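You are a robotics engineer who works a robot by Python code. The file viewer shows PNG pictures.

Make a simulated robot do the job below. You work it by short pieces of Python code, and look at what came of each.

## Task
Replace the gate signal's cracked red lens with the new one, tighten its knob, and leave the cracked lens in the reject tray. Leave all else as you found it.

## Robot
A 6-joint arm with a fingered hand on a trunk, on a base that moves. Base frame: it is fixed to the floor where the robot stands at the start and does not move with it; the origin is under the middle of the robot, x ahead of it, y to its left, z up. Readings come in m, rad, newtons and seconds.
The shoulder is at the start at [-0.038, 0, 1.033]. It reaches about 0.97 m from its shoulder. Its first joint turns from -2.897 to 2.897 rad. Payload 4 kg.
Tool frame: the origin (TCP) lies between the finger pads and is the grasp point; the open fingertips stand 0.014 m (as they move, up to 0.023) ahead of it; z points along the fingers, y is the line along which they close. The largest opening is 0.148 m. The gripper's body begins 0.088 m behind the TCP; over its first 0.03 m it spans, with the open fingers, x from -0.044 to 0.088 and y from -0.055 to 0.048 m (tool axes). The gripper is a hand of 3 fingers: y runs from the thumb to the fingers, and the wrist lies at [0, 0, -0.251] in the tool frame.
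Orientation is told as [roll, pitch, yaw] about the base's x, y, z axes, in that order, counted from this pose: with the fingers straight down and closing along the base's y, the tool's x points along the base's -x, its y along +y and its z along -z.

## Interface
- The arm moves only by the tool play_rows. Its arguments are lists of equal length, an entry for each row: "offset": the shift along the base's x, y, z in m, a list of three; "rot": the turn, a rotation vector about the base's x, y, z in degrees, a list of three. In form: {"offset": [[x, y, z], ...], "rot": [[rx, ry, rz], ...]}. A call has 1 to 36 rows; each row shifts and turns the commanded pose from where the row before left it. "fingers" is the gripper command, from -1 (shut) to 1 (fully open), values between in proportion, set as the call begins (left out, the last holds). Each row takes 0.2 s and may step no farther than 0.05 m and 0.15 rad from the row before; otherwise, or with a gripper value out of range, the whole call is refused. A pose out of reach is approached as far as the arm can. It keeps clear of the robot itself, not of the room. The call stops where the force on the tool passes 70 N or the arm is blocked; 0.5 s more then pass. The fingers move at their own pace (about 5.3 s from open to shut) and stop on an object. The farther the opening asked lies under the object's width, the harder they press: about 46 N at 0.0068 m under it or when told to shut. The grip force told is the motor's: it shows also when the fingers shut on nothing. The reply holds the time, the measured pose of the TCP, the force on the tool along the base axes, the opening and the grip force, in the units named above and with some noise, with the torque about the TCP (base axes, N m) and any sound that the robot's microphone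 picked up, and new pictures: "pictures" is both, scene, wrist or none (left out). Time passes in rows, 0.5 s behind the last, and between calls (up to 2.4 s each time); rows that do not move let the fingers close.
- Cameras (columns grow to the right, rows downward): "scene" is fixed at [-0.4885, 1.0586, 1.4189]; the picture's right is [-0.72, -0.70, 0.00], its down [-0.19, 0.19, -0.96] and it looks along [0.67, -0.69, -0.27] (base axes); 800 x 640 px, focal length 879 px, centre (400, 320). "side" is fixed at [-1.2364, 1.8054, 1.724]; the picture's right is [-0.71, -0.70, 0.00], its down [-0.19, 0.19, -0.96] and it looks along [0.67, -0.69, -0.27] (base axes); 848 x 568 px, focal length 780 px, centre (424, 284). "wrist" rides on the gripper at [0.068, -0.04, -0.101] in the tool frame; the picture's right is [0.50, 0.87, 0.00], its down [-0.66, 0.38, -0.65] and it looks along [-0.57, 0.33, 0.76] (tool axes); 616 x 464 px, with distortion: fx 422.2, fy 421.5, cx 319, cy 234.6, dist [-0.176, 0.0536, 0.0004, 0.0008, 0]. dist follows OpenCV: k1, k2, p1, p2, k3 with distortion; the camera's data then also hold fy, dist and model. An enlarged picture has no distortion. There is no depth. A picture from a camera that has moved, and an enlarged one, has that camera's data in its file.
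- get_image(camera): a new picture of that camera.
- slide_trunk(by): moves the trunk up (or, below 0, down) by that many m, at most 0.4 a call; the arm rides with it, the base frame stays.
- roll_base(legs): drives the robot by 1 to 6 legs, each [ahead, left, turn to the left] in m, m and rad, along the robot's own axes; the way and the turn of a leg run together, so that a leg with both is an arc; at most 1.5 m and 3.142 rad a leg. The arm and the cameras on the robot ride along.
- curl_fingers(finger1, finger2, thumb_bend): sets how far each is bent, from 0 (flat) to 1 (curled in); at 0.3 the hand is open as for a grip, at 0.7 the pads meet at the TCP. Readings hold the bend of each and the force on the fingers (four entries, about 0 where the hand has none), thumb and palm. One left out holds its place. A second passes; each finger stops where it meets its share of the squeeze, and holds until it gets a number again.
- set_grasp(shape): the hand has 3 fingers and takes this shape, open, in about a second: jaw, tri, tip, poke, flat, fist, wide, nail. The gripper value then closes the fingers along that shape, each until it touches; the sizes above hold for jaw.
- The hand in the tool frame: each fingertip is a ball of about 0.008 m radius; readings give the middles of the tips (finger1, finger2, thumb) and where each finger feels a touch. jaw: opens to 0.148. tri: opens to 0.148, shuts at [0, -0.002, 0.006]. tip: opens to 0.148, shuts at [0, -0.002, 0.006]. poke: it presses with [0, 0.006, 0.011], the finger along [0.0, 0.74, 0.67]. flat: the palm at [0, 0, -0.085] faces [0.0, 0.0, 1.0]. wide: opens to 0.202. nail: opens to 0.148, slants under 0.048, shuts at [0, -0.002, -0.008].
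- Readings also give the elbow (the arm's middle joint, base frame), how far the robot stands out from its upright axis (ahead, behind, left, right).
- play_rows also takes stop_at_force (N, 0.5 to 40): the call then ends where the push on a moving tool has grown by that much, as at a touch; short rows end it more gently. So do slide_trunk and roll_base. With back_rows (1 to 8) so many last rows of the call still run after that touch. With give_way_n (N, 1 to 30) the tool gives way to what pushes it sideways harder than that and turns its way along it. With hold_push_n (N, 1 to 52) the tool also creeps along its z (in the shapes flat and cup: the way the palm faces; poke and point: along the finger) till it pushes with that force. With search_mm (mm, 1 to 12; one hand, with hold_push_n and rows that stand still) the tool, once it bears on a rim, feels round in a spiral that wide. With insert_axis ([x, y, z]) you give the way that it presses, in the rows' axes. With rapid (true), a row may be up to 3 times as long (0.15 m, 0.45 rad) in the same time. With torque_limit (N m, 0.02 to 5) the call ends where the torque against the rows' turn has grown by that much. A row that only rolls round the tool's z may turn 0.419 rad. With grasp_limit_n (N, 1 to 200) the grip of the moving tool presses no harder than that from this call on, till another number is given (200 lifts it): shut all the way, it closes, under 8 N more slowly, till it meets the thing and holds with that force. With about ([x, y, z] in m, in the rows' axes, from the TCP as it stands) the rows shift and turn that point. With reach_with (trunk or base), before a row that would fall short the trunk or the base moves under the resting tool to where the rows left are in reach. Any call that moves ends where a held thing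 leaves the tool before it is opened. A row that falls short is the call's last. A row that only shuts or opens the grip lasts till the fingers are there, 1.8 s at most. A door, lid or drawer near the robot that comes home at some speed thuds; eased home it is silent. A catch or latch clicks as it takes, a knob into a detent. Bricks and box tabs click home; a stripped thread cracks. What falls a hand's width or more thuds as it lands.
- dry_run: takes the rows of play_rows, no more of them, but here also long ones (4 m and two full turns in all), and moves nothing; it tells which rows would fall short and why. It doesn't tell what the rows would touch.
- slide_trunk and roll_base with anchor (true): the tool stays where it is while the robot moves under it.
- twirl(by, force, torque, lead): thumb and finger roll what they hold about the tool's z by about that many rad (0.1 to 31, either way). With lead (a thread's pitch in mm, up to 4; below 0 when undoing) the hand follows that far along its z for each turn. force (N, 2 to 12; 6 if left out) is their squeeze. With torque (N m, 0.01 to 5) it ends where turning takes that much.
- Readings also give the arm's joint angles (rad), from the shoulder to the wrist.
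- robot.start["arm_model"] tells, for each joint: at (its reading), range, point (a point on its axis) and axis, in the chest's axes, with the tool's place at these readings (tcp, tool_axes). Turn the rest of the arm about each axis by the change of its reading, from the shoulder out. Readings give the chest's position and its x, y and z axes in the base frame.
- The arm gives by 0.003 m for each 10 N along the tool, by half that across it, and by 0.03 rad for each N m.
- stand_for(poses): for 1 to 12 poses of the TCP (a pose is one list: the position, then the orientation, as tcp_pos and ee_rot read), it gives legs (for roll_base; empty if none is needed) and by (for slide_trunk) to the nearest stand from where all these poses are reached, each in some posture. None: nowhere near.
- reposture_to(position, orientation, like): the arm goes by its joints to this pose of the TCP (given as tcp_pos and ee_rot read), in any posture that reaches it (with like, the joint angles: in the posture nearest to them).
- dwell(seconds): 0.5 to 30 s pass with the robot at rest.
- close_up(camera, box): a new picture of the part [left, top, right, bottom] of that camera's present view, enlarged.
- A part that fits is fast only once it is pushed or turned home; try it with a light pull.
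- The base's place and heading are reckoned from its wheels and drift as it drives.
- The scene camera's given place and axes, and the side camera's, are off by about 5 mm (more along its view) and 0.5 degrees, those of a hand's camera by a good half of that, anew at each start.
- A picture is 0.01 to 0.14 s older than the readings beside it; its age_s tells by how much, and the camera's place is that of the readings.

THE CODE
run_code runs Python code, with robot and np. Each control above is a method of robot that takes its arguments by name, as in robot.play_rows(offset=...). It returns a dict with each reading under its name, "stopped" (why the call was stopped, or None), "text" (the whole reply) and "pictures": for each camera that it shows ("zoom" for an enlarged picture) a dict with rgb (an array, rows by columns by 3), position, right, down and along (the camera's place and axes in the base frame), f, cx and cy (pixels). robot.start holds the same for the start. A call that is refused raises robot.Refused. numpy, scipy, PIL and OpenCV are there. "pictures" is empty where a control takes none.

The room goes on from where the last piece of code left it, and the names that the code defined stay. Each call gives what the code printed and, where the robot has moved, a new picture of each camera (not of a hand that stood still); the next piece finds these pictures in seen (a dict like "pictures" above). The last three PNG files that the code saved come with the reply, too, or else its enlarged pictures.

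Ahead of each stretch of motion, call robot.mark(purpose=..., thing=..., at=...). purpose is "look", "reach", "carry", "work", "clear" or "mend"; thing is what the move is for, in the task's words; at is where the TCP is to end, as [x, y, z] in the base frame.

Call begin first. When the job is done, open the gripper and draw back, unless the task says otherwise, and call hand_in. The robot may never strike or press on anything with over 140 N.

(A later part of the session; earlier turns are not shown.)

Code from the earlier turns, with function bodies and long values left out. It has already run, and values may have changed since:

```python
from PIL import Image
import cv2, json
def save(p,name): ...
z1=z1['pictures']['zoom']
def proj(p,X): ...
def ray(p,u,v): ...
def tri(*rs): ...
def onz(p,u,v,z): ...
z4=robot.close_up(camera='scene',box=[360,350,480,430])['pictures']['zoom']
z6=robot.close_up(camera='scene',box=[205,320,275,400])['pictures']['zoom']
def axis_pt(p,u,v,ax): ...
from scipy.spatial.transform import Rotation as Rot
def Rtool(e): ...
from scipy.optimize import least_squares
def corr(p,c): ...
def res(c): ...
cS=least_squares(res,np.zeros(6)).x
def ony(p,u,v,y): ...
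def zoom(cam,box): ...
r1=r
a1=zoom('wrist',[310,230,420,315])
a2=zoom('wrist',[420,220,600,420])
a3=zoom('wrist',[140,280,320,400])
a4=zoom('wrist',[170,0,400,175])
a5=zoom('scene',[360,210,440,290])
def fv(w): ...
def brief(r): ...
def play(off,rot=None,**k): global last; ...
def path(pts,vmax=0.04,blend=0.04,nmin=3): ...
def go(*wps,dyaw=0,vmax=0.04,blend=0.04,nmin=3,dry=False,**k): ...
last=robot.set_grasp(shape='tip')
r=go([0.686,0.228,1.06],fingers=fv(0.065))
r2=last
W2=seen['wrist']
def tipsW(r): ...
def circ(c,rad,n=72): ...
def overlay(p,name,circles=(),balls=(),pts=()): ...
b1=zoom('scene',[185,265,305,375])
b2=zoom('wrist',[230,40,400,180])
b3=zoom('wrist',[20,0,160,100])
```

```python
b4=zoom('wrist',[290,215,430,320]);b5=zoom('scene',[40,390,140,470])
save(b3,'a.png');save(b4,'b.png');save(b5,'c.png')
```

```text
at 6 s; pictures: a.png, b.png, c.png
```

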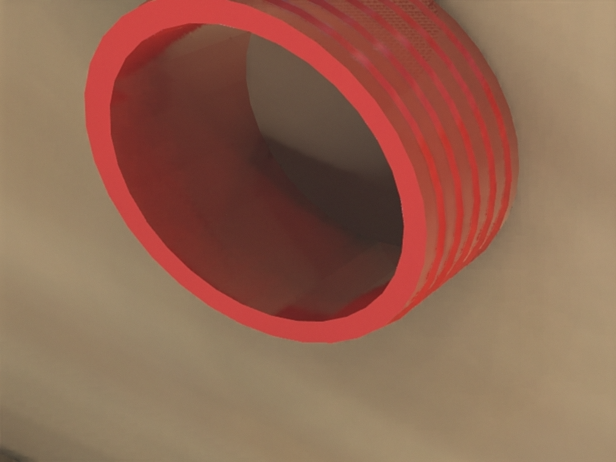

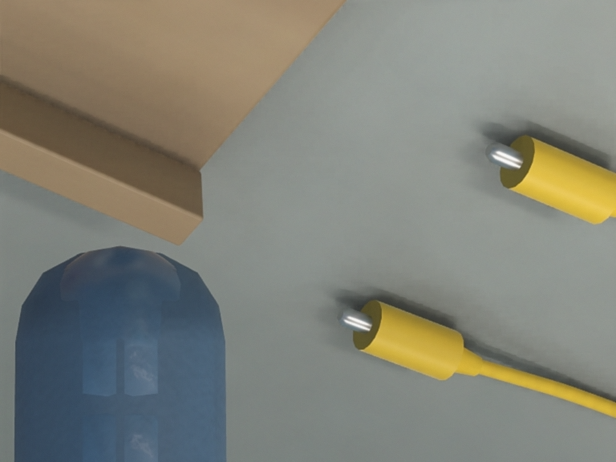

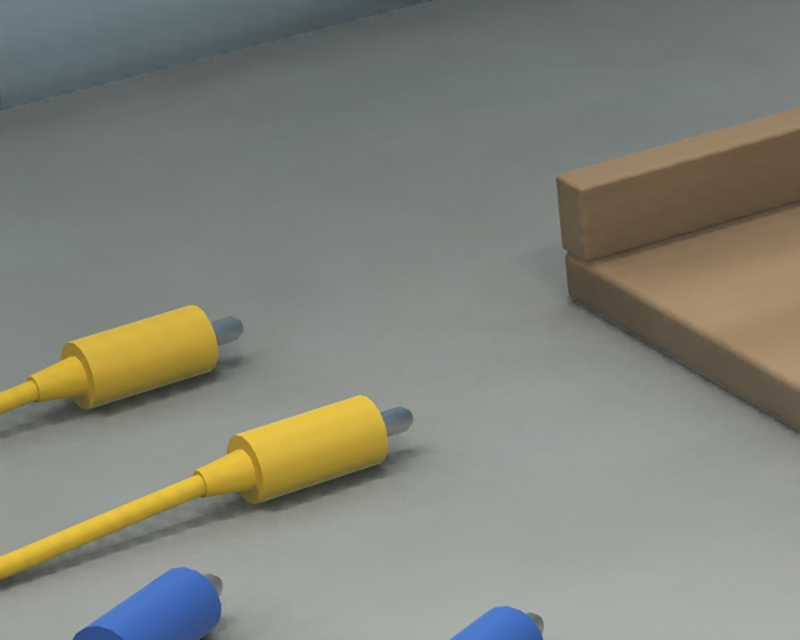

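```python
b6=zoom('wrist',[130,90,500,350]);overlay(b6,'a.png',balls=tipsW(r2));save(a4,'b.png');overlay(corr(a5,cS),'c.png',balls=tipsW(r1))
```

```text
at 6 s; pictures: a.png, b.png, c.png
```

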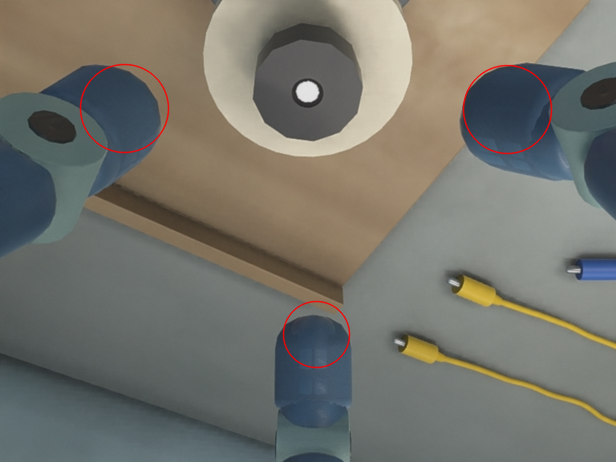

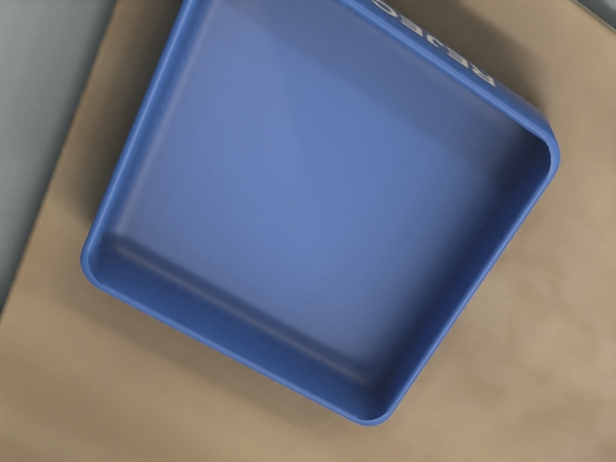

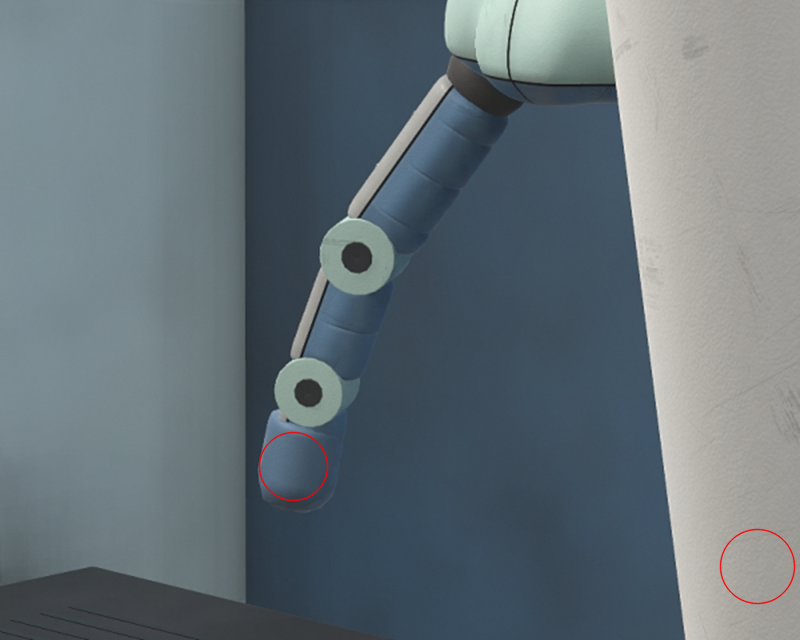

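```python
def corrW(p,c):
    q=dict(p);B=np.c_[p['right'],p['down'],p['along']]
    B2=B@Rot.from_rotvec(c[:3]).as_matrix()
    q['right'],q['down'],q['along']=B2.T
    q['position']=np.array(p['position'])+B@c[3:6];return q
F={'cash':[('s',z1,592,137),('w',a3,115,123)],'yard':[('s',z1,497,162),('w',a3,257,171)],'fuel':[('s',z1,400,188),('w',a3,389,216)],
'knob':[('s',z6,405,91),('w',b2,306,311)],
'new':[('s',z1,526,270),('w',a1,289,317),('w',b3,258,171)],
'railA':[('s',b5,556,177),('w',b4,180,245),('w',a2,184,354)],
'railB':[('s',b5,581,191),('w',b4,203,218),('w',a2,197,347)],
'railC':[('s',b5,587,261),('w',b4,201,169),('w',a2,191,325)],
'y1':[('s',b5,243,326),('w',b4,343,315),('w',a2,224,364)],
'y2':[('s',b5,413,417),('w',b4,489,150)],
't1':[('s',z4,82,265),('w',a4,375,423)],'t2':[('s',z4,357,175),('w',a4,84,268)],'t4':[('s',z4,359,364),('w',a4,556,151)]}
names=list(F)
def vt(r,dr,dz):
    f=np.array(r['fingertips']);n=f[:,:2]/np.linalg.norm(f[:,:2],axis=1)[:,None]
    f=f+np.c_[n*dr,np.full(3,dz)];return np.array(r['tcp_pos'])+f@Rtool(r['ee_rot']).T
def res(x,show=False):
    cs,cw,dr,dz=x[:6],x[6:12],x[12],x[13];P=x[14:].reshape(-1,3);out=[cs[:3]/0.009,cs[3:]/0.007,cw[:3]/0.005,cw[3:]/0.003,[dr/0.002,dz/0.002]]
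    def e(q,X,uv,sig):
        d=(np.atleast_2d(X)-q['position'])@q['along']
        return ((proj(q,X)-uv)*d[:,None]/q['f']).ravel()/sig
    for n,X in zip(names,P):
        for k,p,u,v in F[n]:
            out.append(e(corr(p,cs) if k=='s' else corrW(p,cw),X,[u,v],0.0005))
            if show: print(n,k,out[-1]*0.5)
    out.append(e(corr(b1,cs),vt(r2,dr,dz),[[394,226],[246,182],[497,162]],0.0006))
    out.append(e(corr(a5,cs),vt(r1,dr,dz)[1],[[298,474]],0.0008))
    out.append(e(corrW(b6,cw),vt(r2,dr,dz),[[512,115],[313,353],[109,115]],0.0005))
    if show: print(out[-3:])
    return np.concatenate(out)
x0=np.r_[cS,np.zeros(8),np.concatenate([tri(*[ray(corr(p,cS) if k=='s' else p,u,v) for k,p,u,v in F[n]])[0] for n in names])]
sol=least_squares(res,x0,x_scale=0.001);x=sol.x;res(x,True)
cs,cw=x[:6],x[6:12];print(cs,cw,x[12:14])
PT=dict(zip(names,x[14:].reshape(-1,3)));print(PT)
ax=PT['knob'][:2];q=corr(z6,cs)
for n,(u,v),w in [('knob top',(405,91),141),('knob bot',(407,144),141),('cap top',(409,165),288),('cap bot',(412,230),288),('ring top',(423,448),285),('ring bot',(426,503),283)]:
    X,t=axis_pt(q,u,v,ax); X1,_=axis_pt(q,u-w/2,v,ax);X2,_=axis_pt(q,u+w/2,v,ax)
    print(n,X,np.linalg.norm(X1-X2))
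```

```text
cash s [-0.0123 -0.0166]
cash w [ 0.0005 -0.0203]
yard s [-0.0145 -0.021 ]
yard w [ 0.0008 -0.0249]
fuel s [-0.1847 -0.2852]
fuel w [ 0.0127 -0.3293]
knob s [-0.0912 -0.0416]
knob w [-0.0264 -0.0951]
new s [0.5448 0.2964]
new w [0.0569 0.3308]
new w [0.0469 0.2702]
railA s [-0.0246  0.3043]
railA w [-0.6058  0.0365]
railA w [0.4831 0.1525]
railB s [0.1051 0.122 ]
railB w [ 0.2555 -0.1558]
railB w [-0.2418  0.3156]
railC s [0.5633 0.7539]
railC w [0.3131 0.0922]
railC w [-0.2827  0.8329]
y1 s [-0.3194 -0.8081]
y1 w [0.1445 0.2684]
y1 w [-0.0284 -1.0517]
y2 s [-0.2876 -0.2705]
y2 w [-0.0591 -0.3946]
t1 s [-0.2458 -0.1531]
t1 w [-0.0173 -0.2844]
t2 s [0.1311 0.0528]
t2 w [0.0136 0.1321]
t4 s [0.1035 0.035 ]
t4 w [0.0118 0.0998]
[array([ 0.0444, -0.6275, -0.0038, -0.4656, -0.7934,  1.3762]), array([ 0.0898, -0.2154]), array([ 1.02  ,  0.5147, -0.2125, -1.23  , -0.9437,  0.2826])]
[ 0.0031  0.0039 -0.0056 -0.0034  0.0086 -0.0014] [ 0.0013  0.0042  0.0013  0.0004 -0.0015  0.0024] [ 0.0013 -0.0014]
{'cash': array([ 0.9276, -0.0963,  0.8455]), 'yard': array([ 0.9289, -0.04  ,  0.8457]), 'fuel': array([0.9294, 0.0159, 0.8463]), 'knob': array([0.6902, 0.2306, 0.995 ]), 'new': array([0.7612, 0.077 , 0.8625]), 'railA': array([0.9031, 0.3713, 0.8298]), 'railB': array([0.8908, 0.3717, 0.8302]), 'railC': array([0.8904, 0.3717, 0.8129]), 'y1': array([0.9217, 0.438 , 0.8099]), 'y2': array([0.8502, 0.4352, 0.8086]), 't1': array([ 0.6579, -0.0462,  0.8415]), 't2': array([ 0.6548, -0.1598,  0.8415]), 't4': array([ 0.5454, -0.0439,  0.8411])}
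knob top [0.6901 0.2304 0.9949] 0.029281255698872532
knob bot [0.6902 0.2305 0.9832] 0.0293454546304955
cap top [0.6901 0.2304 0.9786] 0.059976451384595925
cap bot [0.6901 0.2304 0.9642] 0.060140091922797505
ring top [0.6902 0.2305 0.9152] 0.06006815384846617
ring bot [0.6901 0.2304 0.9027] 0.059788416366597284
at 6 s; pictures: none, as the robot has not moved
```

```python
AX=np.array([0.690,0.2305])
robot.mark(purpose='reach',thing="gate signal's knob",at=[*AX,0.997])
r=go([*AX,0.997],vmax=0.02,fingers=fv(0.040));brief(r)
def look(boxs=(195,290,285,380),boxw=(200,90,430,290),circles=()):
    global ps,pw
    ps=corr(zoom('scene',boxs),cs);pw=corrW(zoom('wrist',boxw),cw)
    overlay(ps,'a.png',circles=circles);overlay(pw,'b.png',circles=circles)
T=np.array(last['tcp_pos'])
look(circles=[([T[0],T[1],0.995],0.015)])
```

```text
{'stopped': None, 't': 7.7, 'tcp_pos': [0.688, 0.2304, 1.0033], 'ee_rot': [0.003, -0.007, -0.005], 'wrist_force': [-1.6, 0.5, 12.8], 'ft_torque': [0.07, -0.13, -0.04], 'gripper_width': 0.0403, 'gripper_force': 0.0, 'finger forces': [0.0, 12.6, 0.1, 0.1, 0.0, 0.0], 'fingertips': [[0.0243, 0.0133, 0.0051], [-0.0161, 0.0091, 0.0008], [0.0004, -0.0284, 0.0059]], 'joint angles': [-0.274, 0.276, 0.0, 1.515, -0.054, 1.168, -1.281]}
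at 8 s; pictures: scene, wrist, side, a.png, b.png
```

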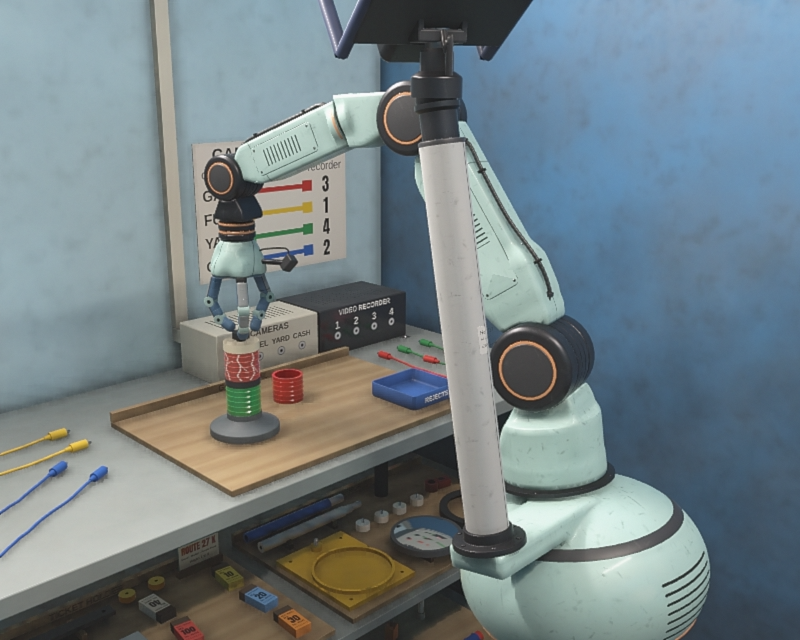

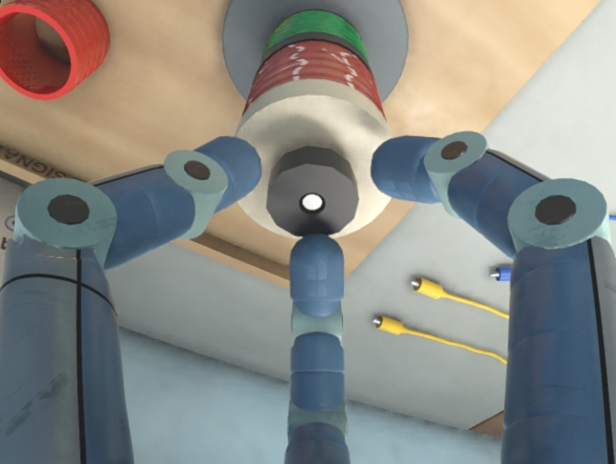

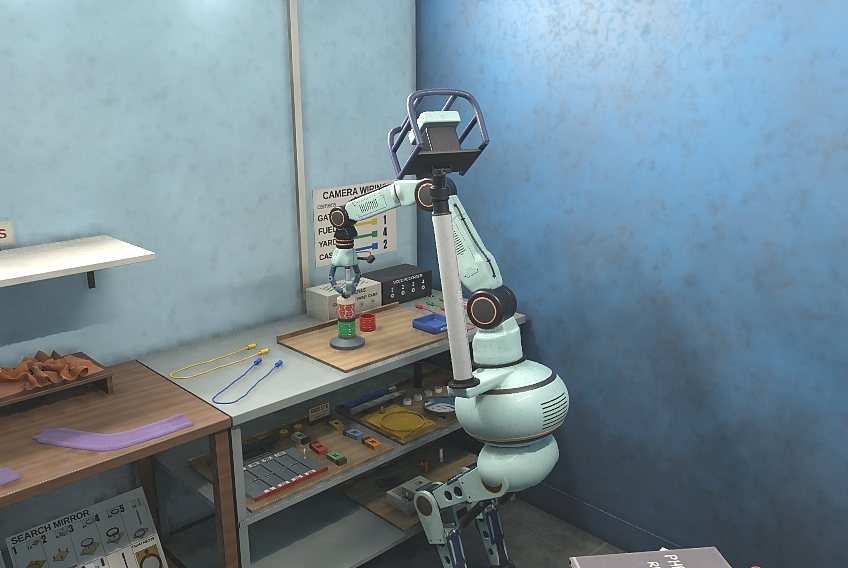

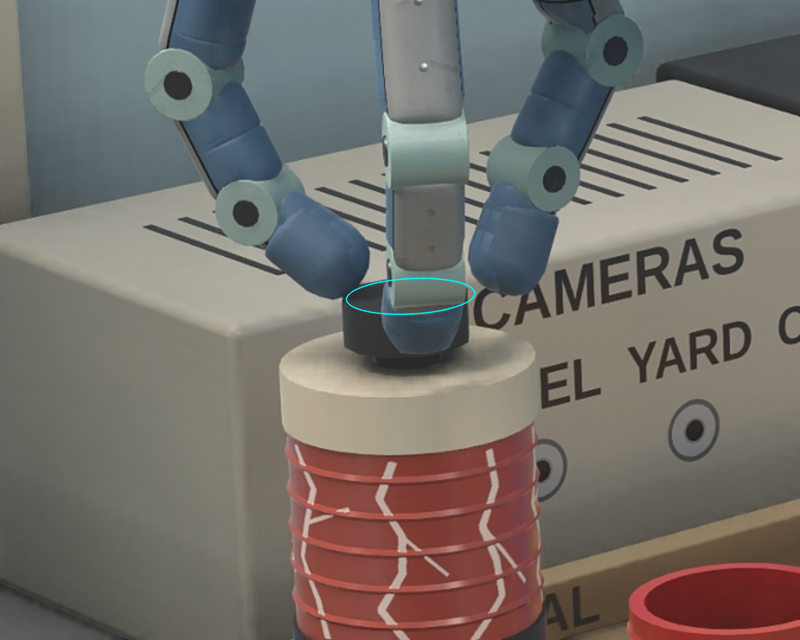

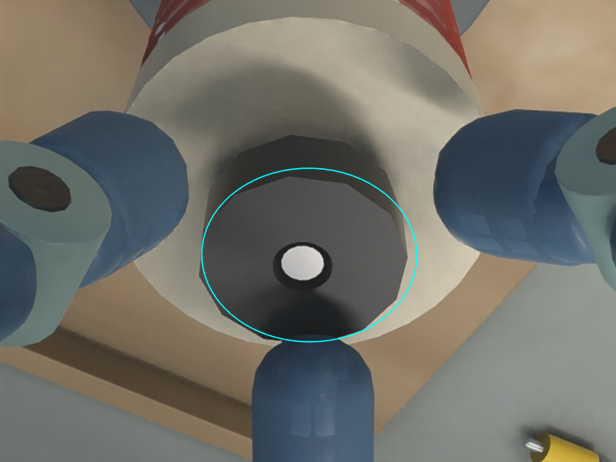

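```python
print(last['text'])
n1=zoom('scene',[190,315,330,455])
Image.fromarray((0.5*n1['rgb']+0.5*z1['rgb']).astype(np.uint8)).save('a.png')
n2=zoom('scene',[215,305,265,355]);overlay(corr(n2,cs),'b.png',balls=tipsW(last))
print(tipsW(last))
```

```text
t: 7.7
tcp_pos: [0.688, 0.2304, 1.0033]
ee_rot: [0.003, -0.007, -0.005]
wrist_force: [-1.6, 0.5, 12.8]
ft_torque: [0.07, -0.13, -0.04]
gripper_width: 0.0403
gripper_force: 0.0
shape: tip
bend: [0.6, 0.67, 0.59]
finger forces: [0.0, 12.6, 0.1, 0.1, 0.0, 0.0]
fingertips: [[0.0243, 0.0133, 0.0051], [-0.0161, 0.0091, 0.0008], [0.0004, -0.0284, 0.0059]]
touch: [-, [-0.013, 0.0064, 0.0098], -]
joint angles: [-0.274, 0.276, 0.0, 1.515, -0.054, 1.168, -1.281]
elbow: [0.3677, 0.14, 1.3517]
joints allow a turn about the tool's z of: [4.189, -1.745]
trunk travel left (down, up): [-0.183, 0.134]
robot x, y, heading: [0.2079, 0.1005, -0.003]
stands out: [0.539, 0.312, 0.359, 0.26]
chest position: [0.142, 0.1007, 1.039]
chest axes: [[0.9829, -0.0038, -0.1838], [0.0039, 1.0, 0.0003], [0.1838, -0.001, 0.983]]
[[0.6638 0.2438 0.9981]
 [0.7042 0.2394 1.0026]
 [0.6875 0.202  0.9973]]
at 8 s; pictures: a.png, b.png
```

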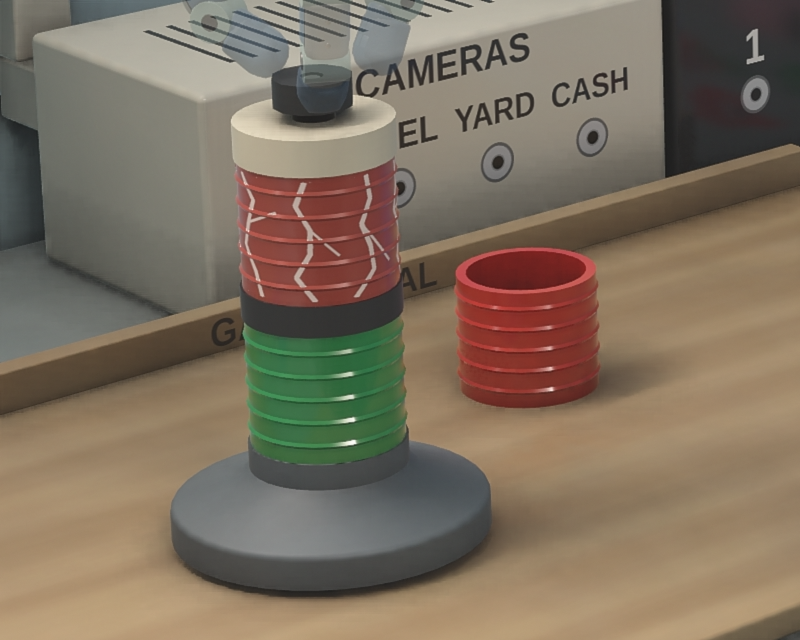

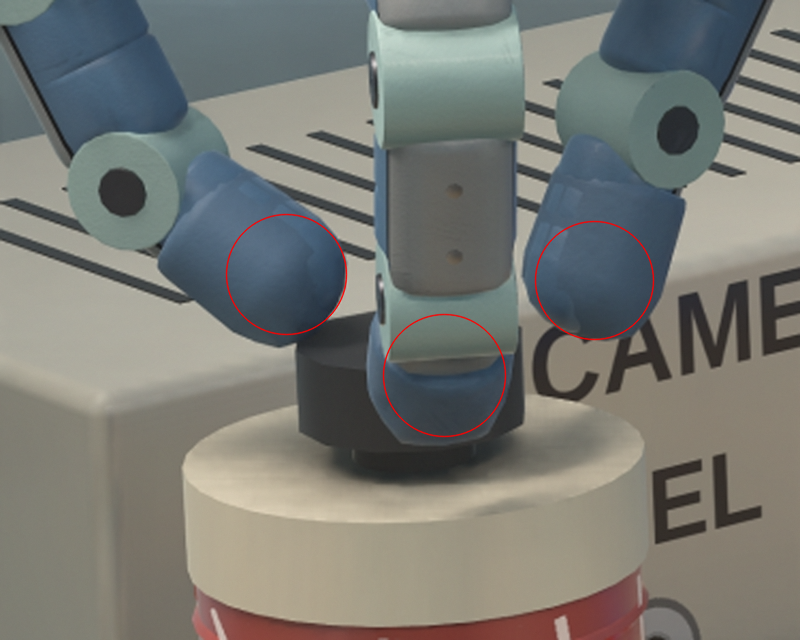

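```python
robot.mark(purpose='mend',thing="gate signal's knob",at=[*AX,1.005])
r=play([[0,0,0.004],[0,0,0.004]],fingers=fv(0.054));brief(r)
if max(r['finger forces'])<0.5:
    robot.mark(purpose='reach',thing="gate signal's knob",at=[*AX,0.997])
    r=go([*AX,0.997],vmax=0.006,stop_at_force=4);brief(r)
T=np.array(last['tcp_pos'])
look(circles=[([T[0],T[1],0.995],0.015)])
```

```text
{'stopped': None, 't': 8.6, 'tcp_pos': [0.6886, 0.2298, 1.0055], 'ee_rot': [0.002, -0.001, -0.003], 'wrist_force': [0.3, 0.3, 0.2], 'ft_torque': [0.0, -0.05, 0.02], 'gripper_width': 0.0545, 'gripper_force': 0.2, 'finger forces': [0.0, 0.0, 0.1, 0.1, 0.0, 0.0], 'fingertips': [[0.0302, 0.0172, 0.0062], [-0.0319, 0.0186, 0.0062], [-0.0004, -0.035, 0.0062]], 'joint angles': [-0.274, 0.276, 0.0, 1.503, -0.054, 1.183, -1.281]}
{'stopped': None, 't': 9.5, 'tcp_pos': [0.6923, 0.2323, 0.9979], 'ee_rot': [0.002, -0.001, -0.003], 'wrist_force': [0.4, -0.1, 0.2], 'ft_torque': [0.0, -0.01, 0.0], 'gripper_width': 0.0545, 'gripper_force': 0.1, 'finger forces': [0.0, 0.0, 0.1, 0.1, 0.1, 0.1], 'fingertips': [[0.0302, 0.0172, 0.0062], [-0.0307, 0.0184, 0.0061], [-0.0004, -0.035, 0.0062]], 'joint angles': [-0.274, 0.29, 0.0, 1.504, -0.054, 1.169, -1.279]}
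at 10 s; pictures: scene, wrist, side, a.png, b.png
```

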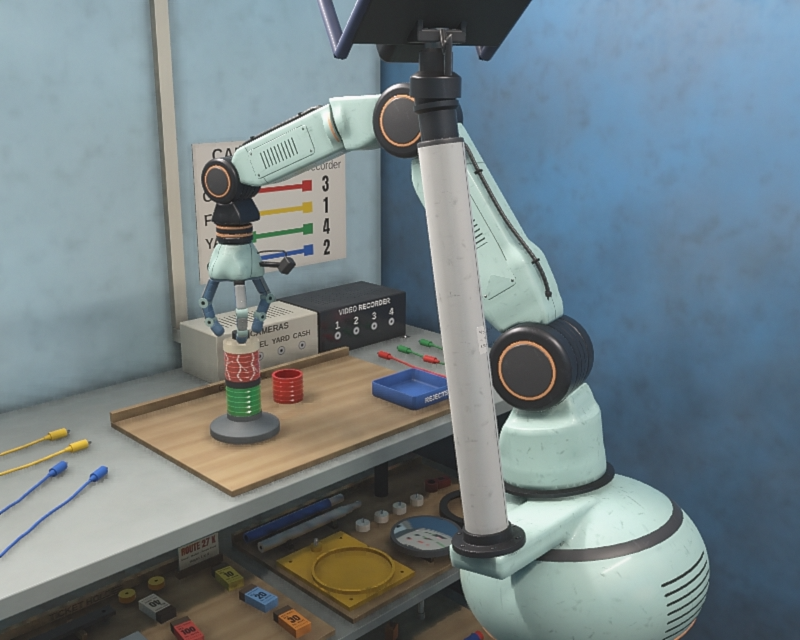

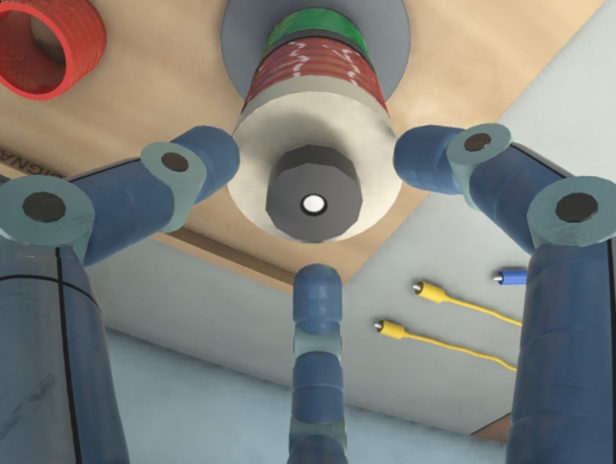

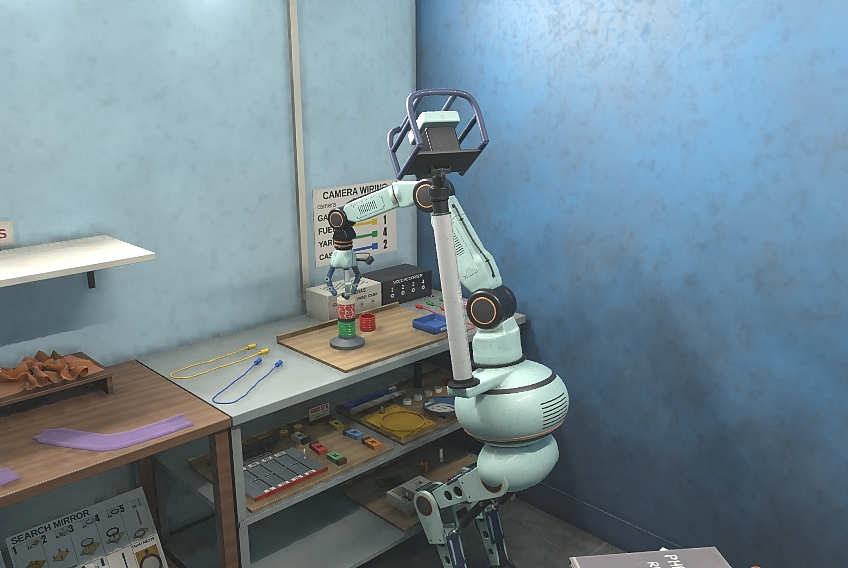

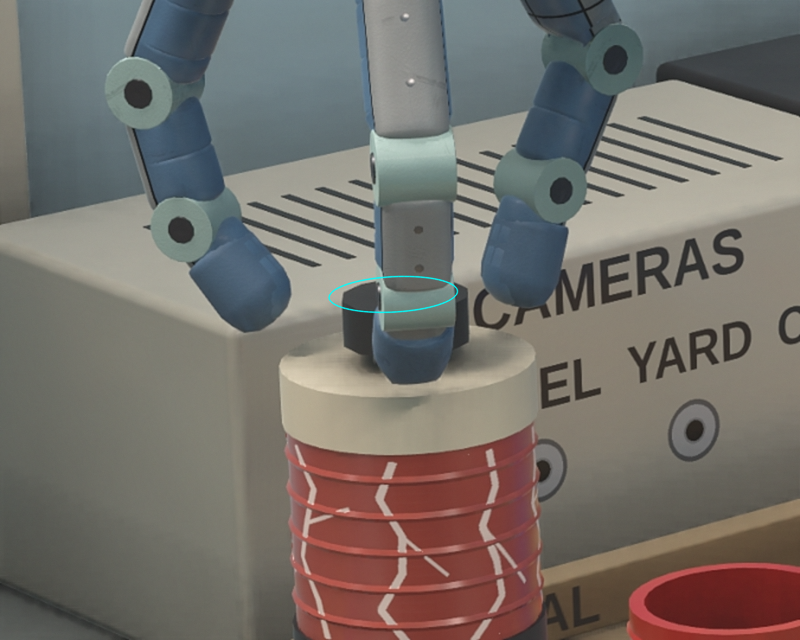

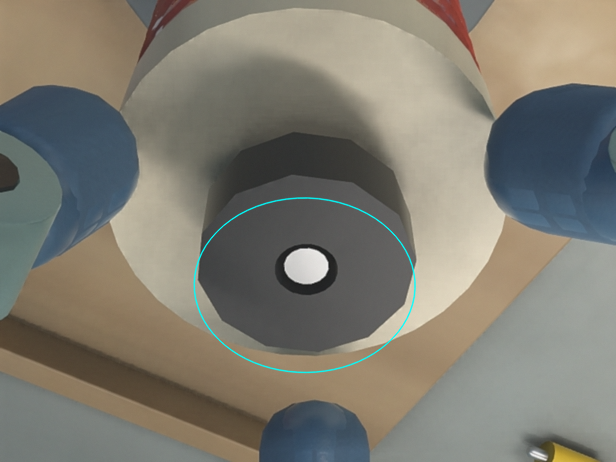

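```python
robot.mark(purpose='reach',thing="gate signal's knob",at=[*AX,0.997])
r=play([[-0.002,-0.0014,-0.0005],[0,0,0],[0,0,0],[0,0,0],[0,0,0],[0,0,0]],fingers=fv(0.022),grasp_limit_n=8);print(r['text'])
T=np.array(last['tcp_pos'])
look(circles=[([T[0],T[1],0.995],0.015)])
```

```text
t: 10.8
tcp_pos: [0.6902, 0.2299, 0.9977]
ee_rot: [0.002, -0.001, -0.003]
wrist_force: [-0.9, 0.5, -0.5]
mean force: [-0.39, 0.09, -0.04]
ft_torque: [-0.06, 0.03, 0.0]
gripper_width: 0.0269
gripper_force: 5.8
shape: tip
bend: [0.63, 0.63, 0.63]
finger forces: [3.3, 2.6, 0.0, 0.0, 3.5, 0.0]
fingertips: [[0.0177, 0.0108, 0.0049], [-0.0178, 0.0097, 0.0056], [-0.0008, -0.0204, 0.0067]]
touch: [[0.013, 0.006, 0.0055], [-0.014, 0.0061, 0.0051], [-0.0005, -0.0136, 0.0058]]
joint angles: [-0.272, 0.286, 0.0, 1.513, -0.054, 1.162, -1.281]
elbow: [0.3686, 0.1405, 1.3511]
joints allow a turn about the tool's z of: [4.189, -1.745]
trunk travel left (down, up): [-0.183, 0.134]
robot x, y, heading: [0.2079, 0.1005, -0.003]
stands out: [0.54, 0.312, 0.36, 0.26]
chest position: [0.1409, 0.1015, 1.0374]
chest axes: [[0.9828, -0.0038, -0.1847], [0.0039, 1.0, 0.0], [0.1847, -0.0007, 0.9828]]
at 11 s; pictures: scene, wrist, side, a.png, b.png
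```

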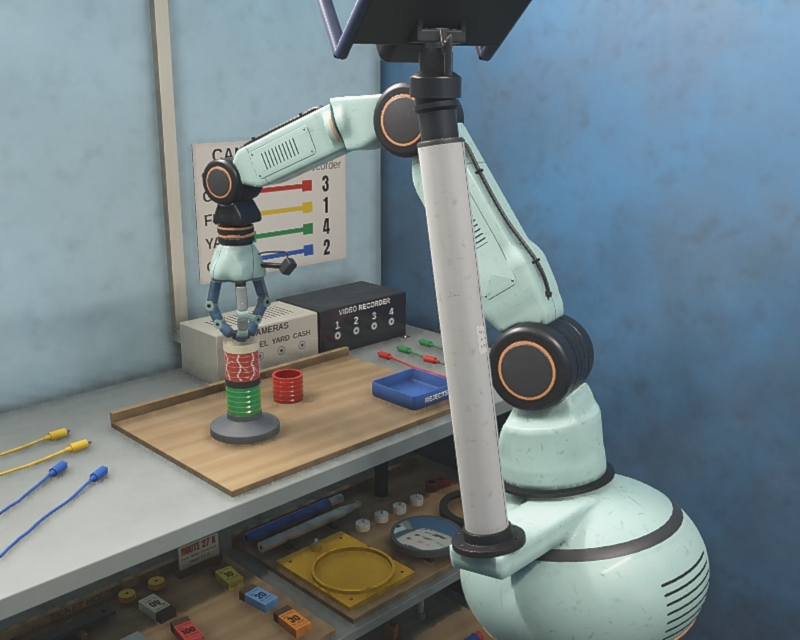

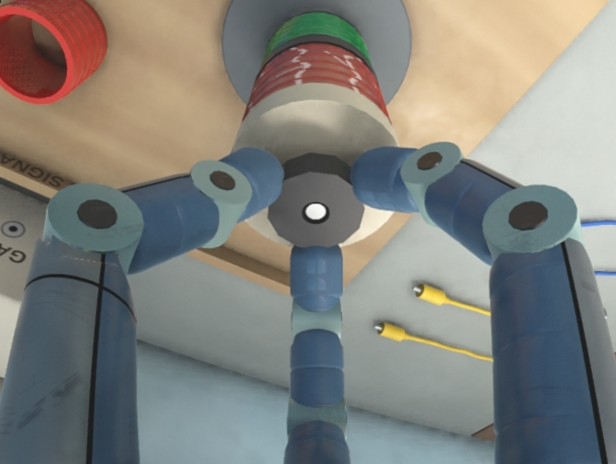

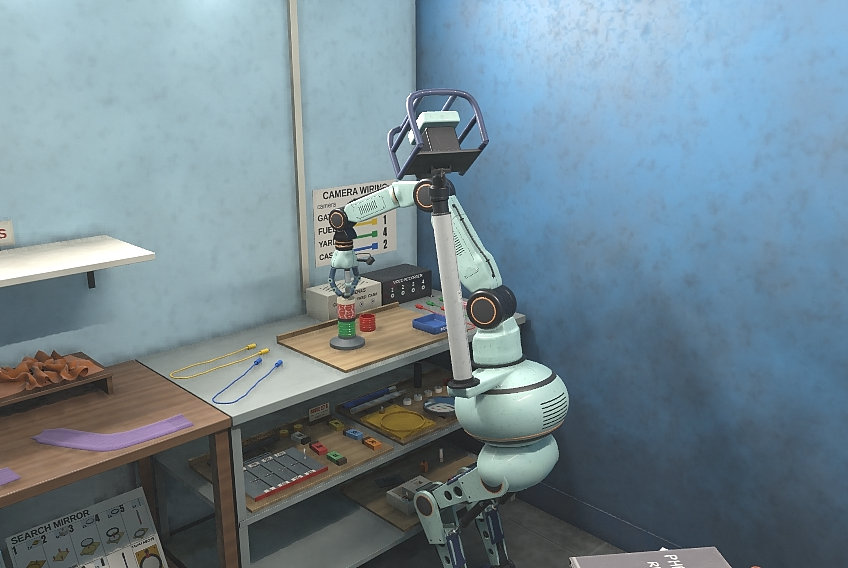

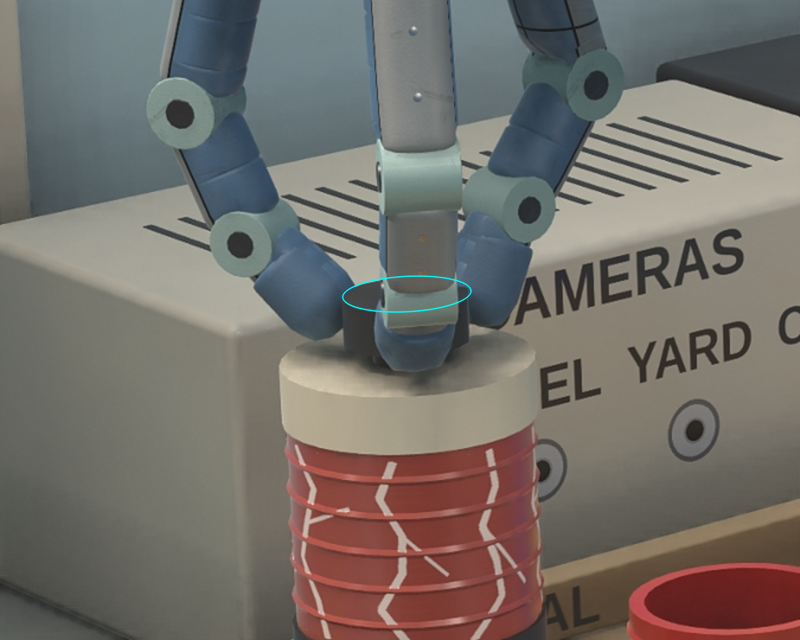

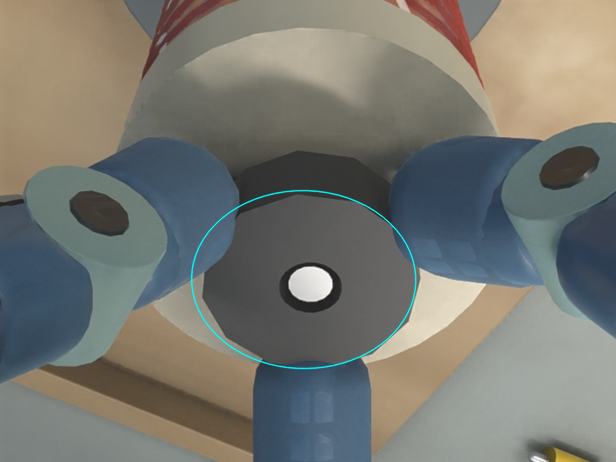

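```python
ps0,pw0,rg0=ps,pw,last
robot.mark(purpose='work',thing="gate signal's knob",at=[*AX,0.999])
last=robot.twirl(by=-6.28,force=10,lead=-1.0);print(last['text'])
T=np.array(last['tcp_pos'])
look(circles=[([*AX,0.995],0.015)])
```

```text
t: 37.5
tcp_pos: [0.6892, 0.2298, 0.9973]
ee_rot: [0.001, 0.004, -0.013]
wrist_force: [0.7, 0.1, -0.4]
mean force: [-0.26, 0.23, -0.38]
ft_torque: [0.01, 0.01, -0.01]
gripper_width: 0.039
gripper_force: 0.0
shape: tip
bend: [0.6, 0.6, 0.59]
finger forces: [0.0, 0.0, 0.0, 0.1, 0.1, 0.1]
fingertips: [[0.0229, 0.0128, 0.0055], [-0.0231, 0.0135, 0.0063], [0.0006, -0.0267, 0.0056]]
joint angles: [-0.271, 0.288, 0.0, 1.508, -0.051, 1.169, -1.278]
elbow: [0.3738, 0.1406, 1.3492]
trunk travel left (down, up): [-0.183, 0.134]
robot x, y, heading: [0.2079, 0.1005, -0.003]
stands out: [0.544, 0.312, 0.36, 0.26]
chest position: [0.1409, 0.1015, 1.0374]
chest axes: [[0.9828, -0.0038, -0.1847], [0.0039, 1.0, 0.0], [0.1847, -0.0007, 0.9828]]
fingers rolled: -6.283
strokes: 3
at 38 s; pictures: scene, wrist, side, a.png, b.png
```

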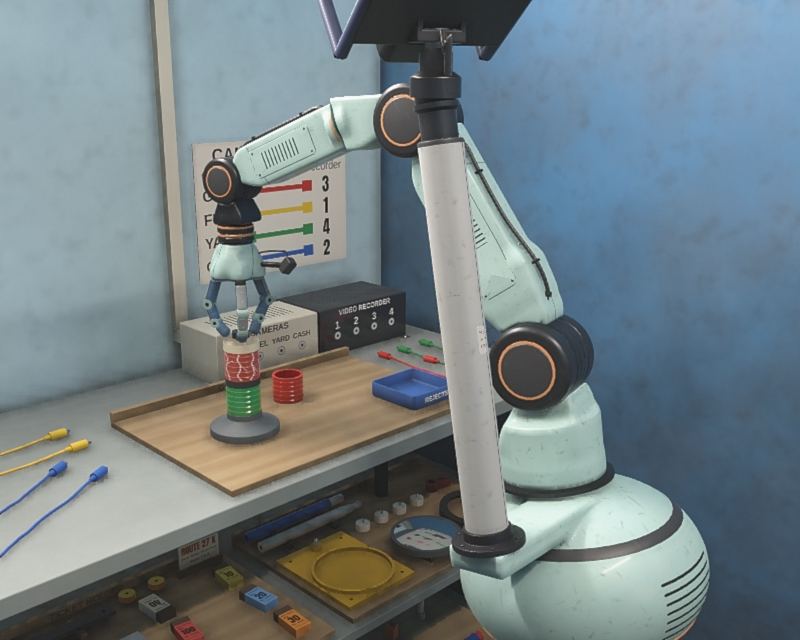

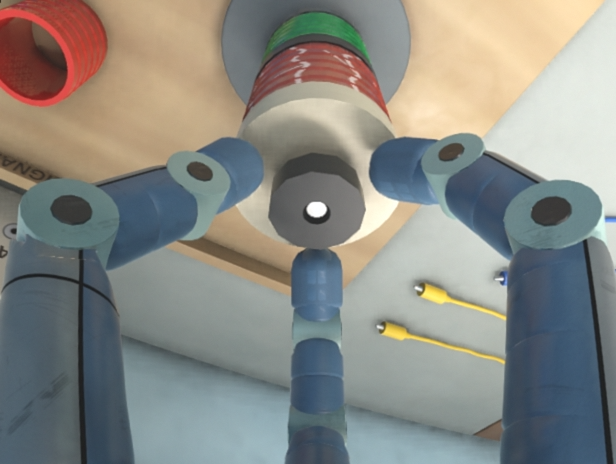

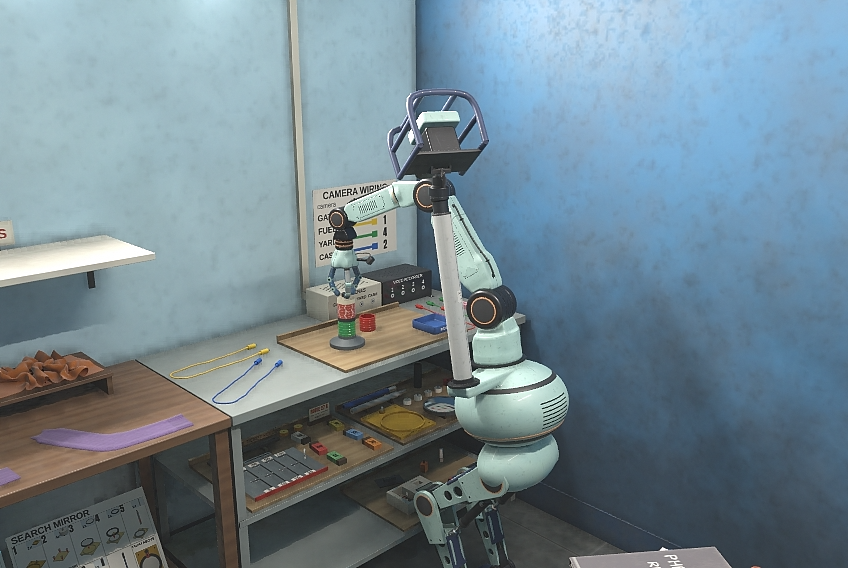

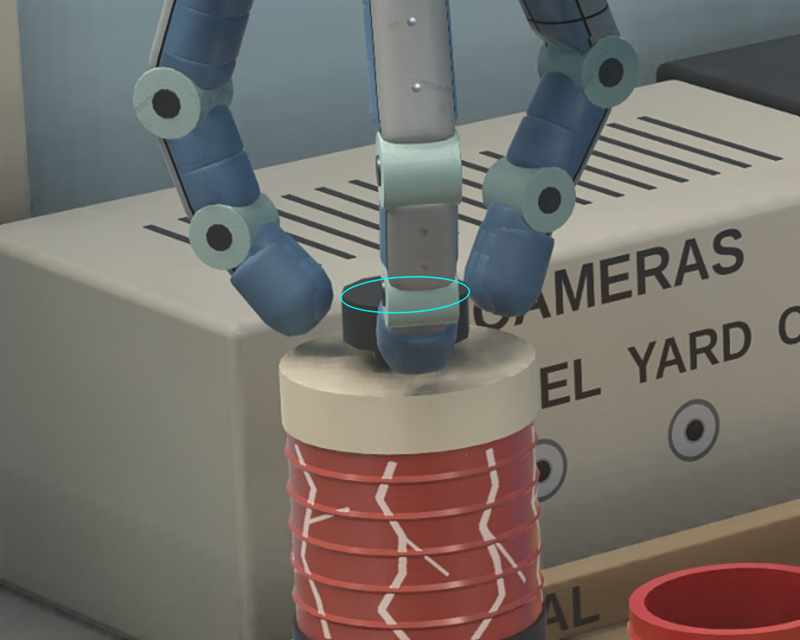

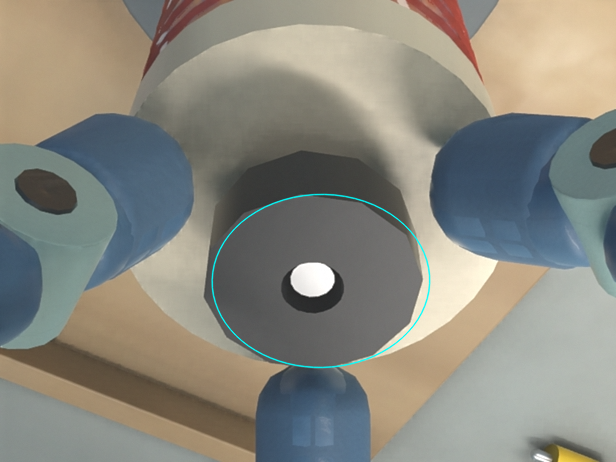

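```python
import time
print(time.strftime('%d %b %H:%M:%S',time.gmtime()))
robot.mark(purpose='work',thing="gate signal's knob",at=[*AX,1.003])
last=robot.twirl(by=-25.13,force=8,lead=-1.2);print(last['text'])
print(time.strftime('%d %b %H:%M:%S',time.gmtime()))
look(circles=[([*AX,0.995],0.015)])
```

```text
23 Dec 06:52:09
t: 99.8
tcp_pos: [0.6899, 0.2292, 1.0]
ee_rot: [0.004, 0.007, 1.391]
wrist_force: [0.9, -0.2, -0.7]
mean force: [-0.32, 0.16, -0.08]
ft_torque: [-0.04, 0.0, 0.02]
gripper_width: 0.0365
gripper_force: 0.0
shape: tip
bend: [0.6, 0.6, 0.6]
finger forces: [0.0, 0.0, 0.0, 0.0, 0.0, 0.1]
fingertips: [[0.0234, 0.0138, 0.0058], [-0.0231, 0.0135, 0.0063], [0.0006, -0.0267, 0.0056]]
joint angles: [-0.274, 0.29, 0.0, 1.501, -0.059, 1.178, -2.672]
elbow: [0.3738, 0.1406, 1.3492]
trunk travel left (down, up): [-0.183, 0.134]
robot x, y, heading: [0.2079, 0.1005, -0.003]
stands out: [0.549, 0.312, 0.36, 0.26]
chest position: [0.1409, 0.1015, 1.0374]
chest axes: [[0.9828, -0.0038, -0.1847], [0.0039, 1.0, 0.0], [0.1847, -0.0007, 0.9828]]
fingers rolled: -17.104
strokes: 6
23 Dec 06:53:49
at 100 s; pictures: scene, wrist, side, a.png, b.png
```

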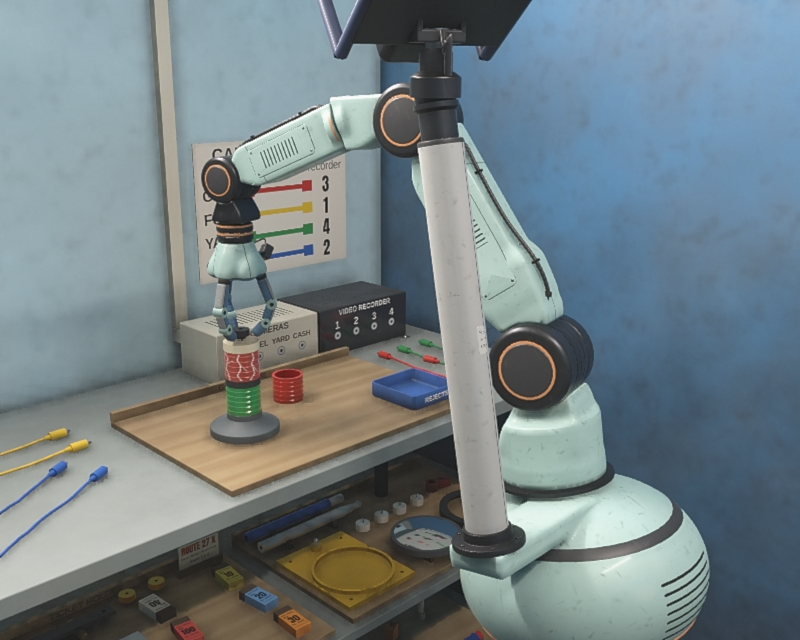

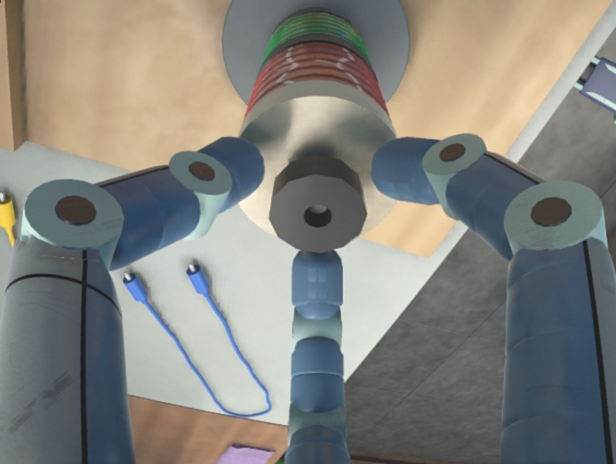

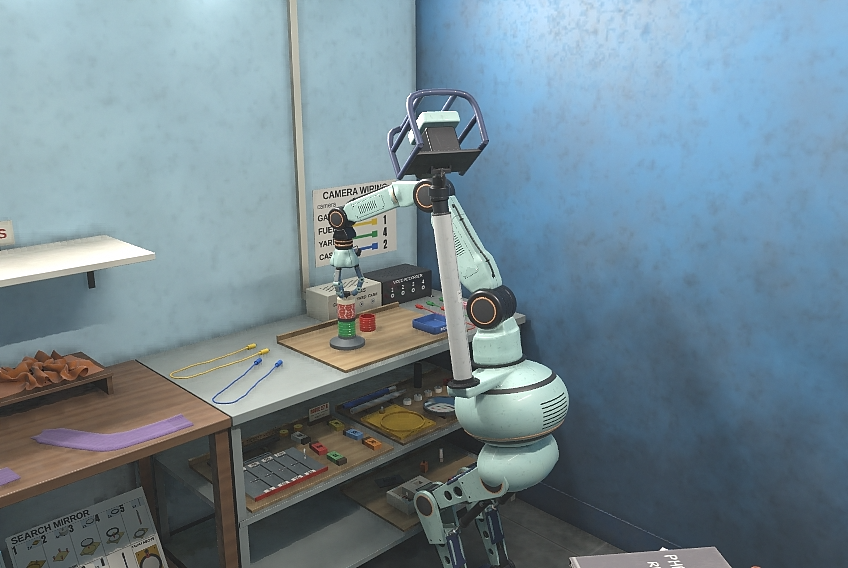

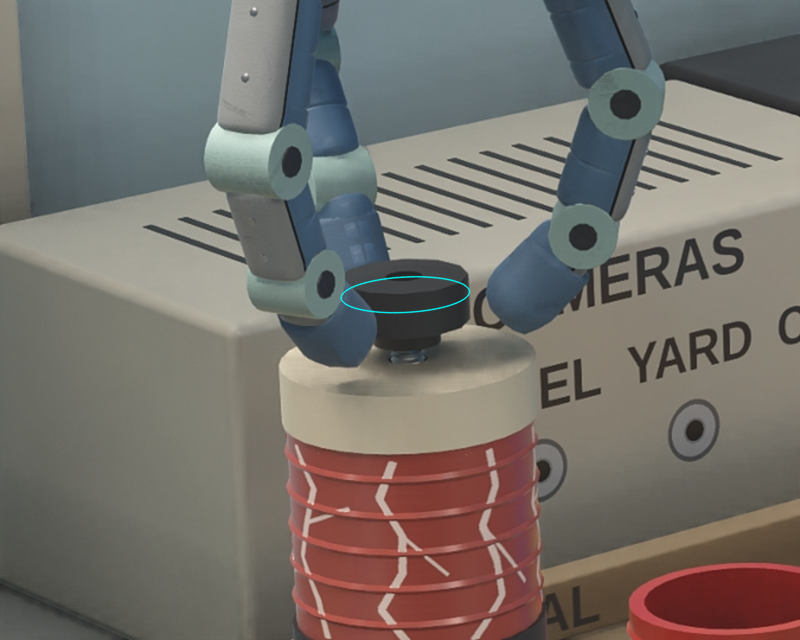

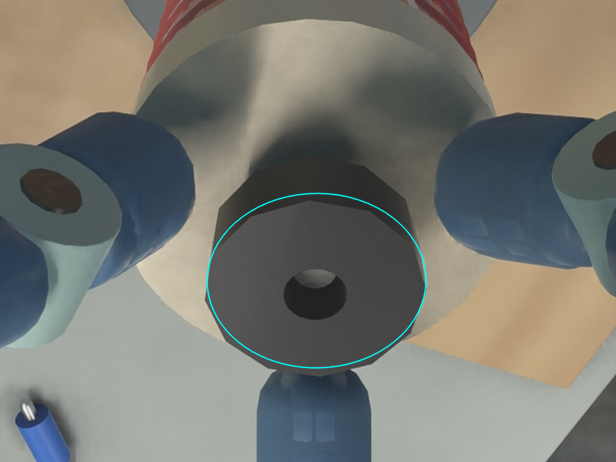

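```python
turned=6.283+17.104
robot.mark(purpose='work',thing="gate signal's knob",at=[*AX,1.004])
last=robot.twirl(by=-31,force=8,lead=-1.25);print(last['text']);print(last['stopped'])
turned-=last['fingers rolled']
look(circles=[([*AX,0.995],0.015)])
```

```text
t: 114.1
tcp_pos: [0.6894, 0.2302, 1.0028]
ee_rot: [0.002, 0.007, 1.391]
wrist_force: [-0.5, 0.9, 0.0]
ft_torque: [-0.01, 0.02, 0.0]
gripper_width: 0.0243
gripper_force: 8.0
shape: tip
bend: [0.64, 0.64, 0.63]
finger forces: [7.4, 7.9, 0.1, 0.0, 9.0, 0.0]
fingertips: [[0.0167, 0.0097, 0.0048], [-0.017, 0.0105, 0.0063], [0.0002, -0.0205, 0.0061]]
touch: [[0.013, 0.0061, 0.0059], [-0.0123, 0.0063, 0.0058], [-0.0001, -0.0148, 0.0057]]
joint angles: [-0.274, 0.283, 0.0, 1.499, -0.059, 1.187, -2.672]
elbow: [0.3684, 0.1372, 1.3499]
trunk travel left (down, up): [-0.183, 0.134]
robot x, y, heading: [0.2079, 0.1005, -0.003]
stands out: [0.545, 0.312, 0.36, 0.26]
chest position: [0.1409, 0.1015, 1.0374]
chest axes: [[0.9828, -0.0038, -0.1847], [0.0039, 1.0, 0.0], [0.1847, -0.0007, 0.9828]]
fingers rolled: -3.142
strokes: 2
stopped: it has come off its thread and is still held
it has come off its thread and is still held
at 114 s; pictures: scene, wrist, side, a.png, b.png
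```

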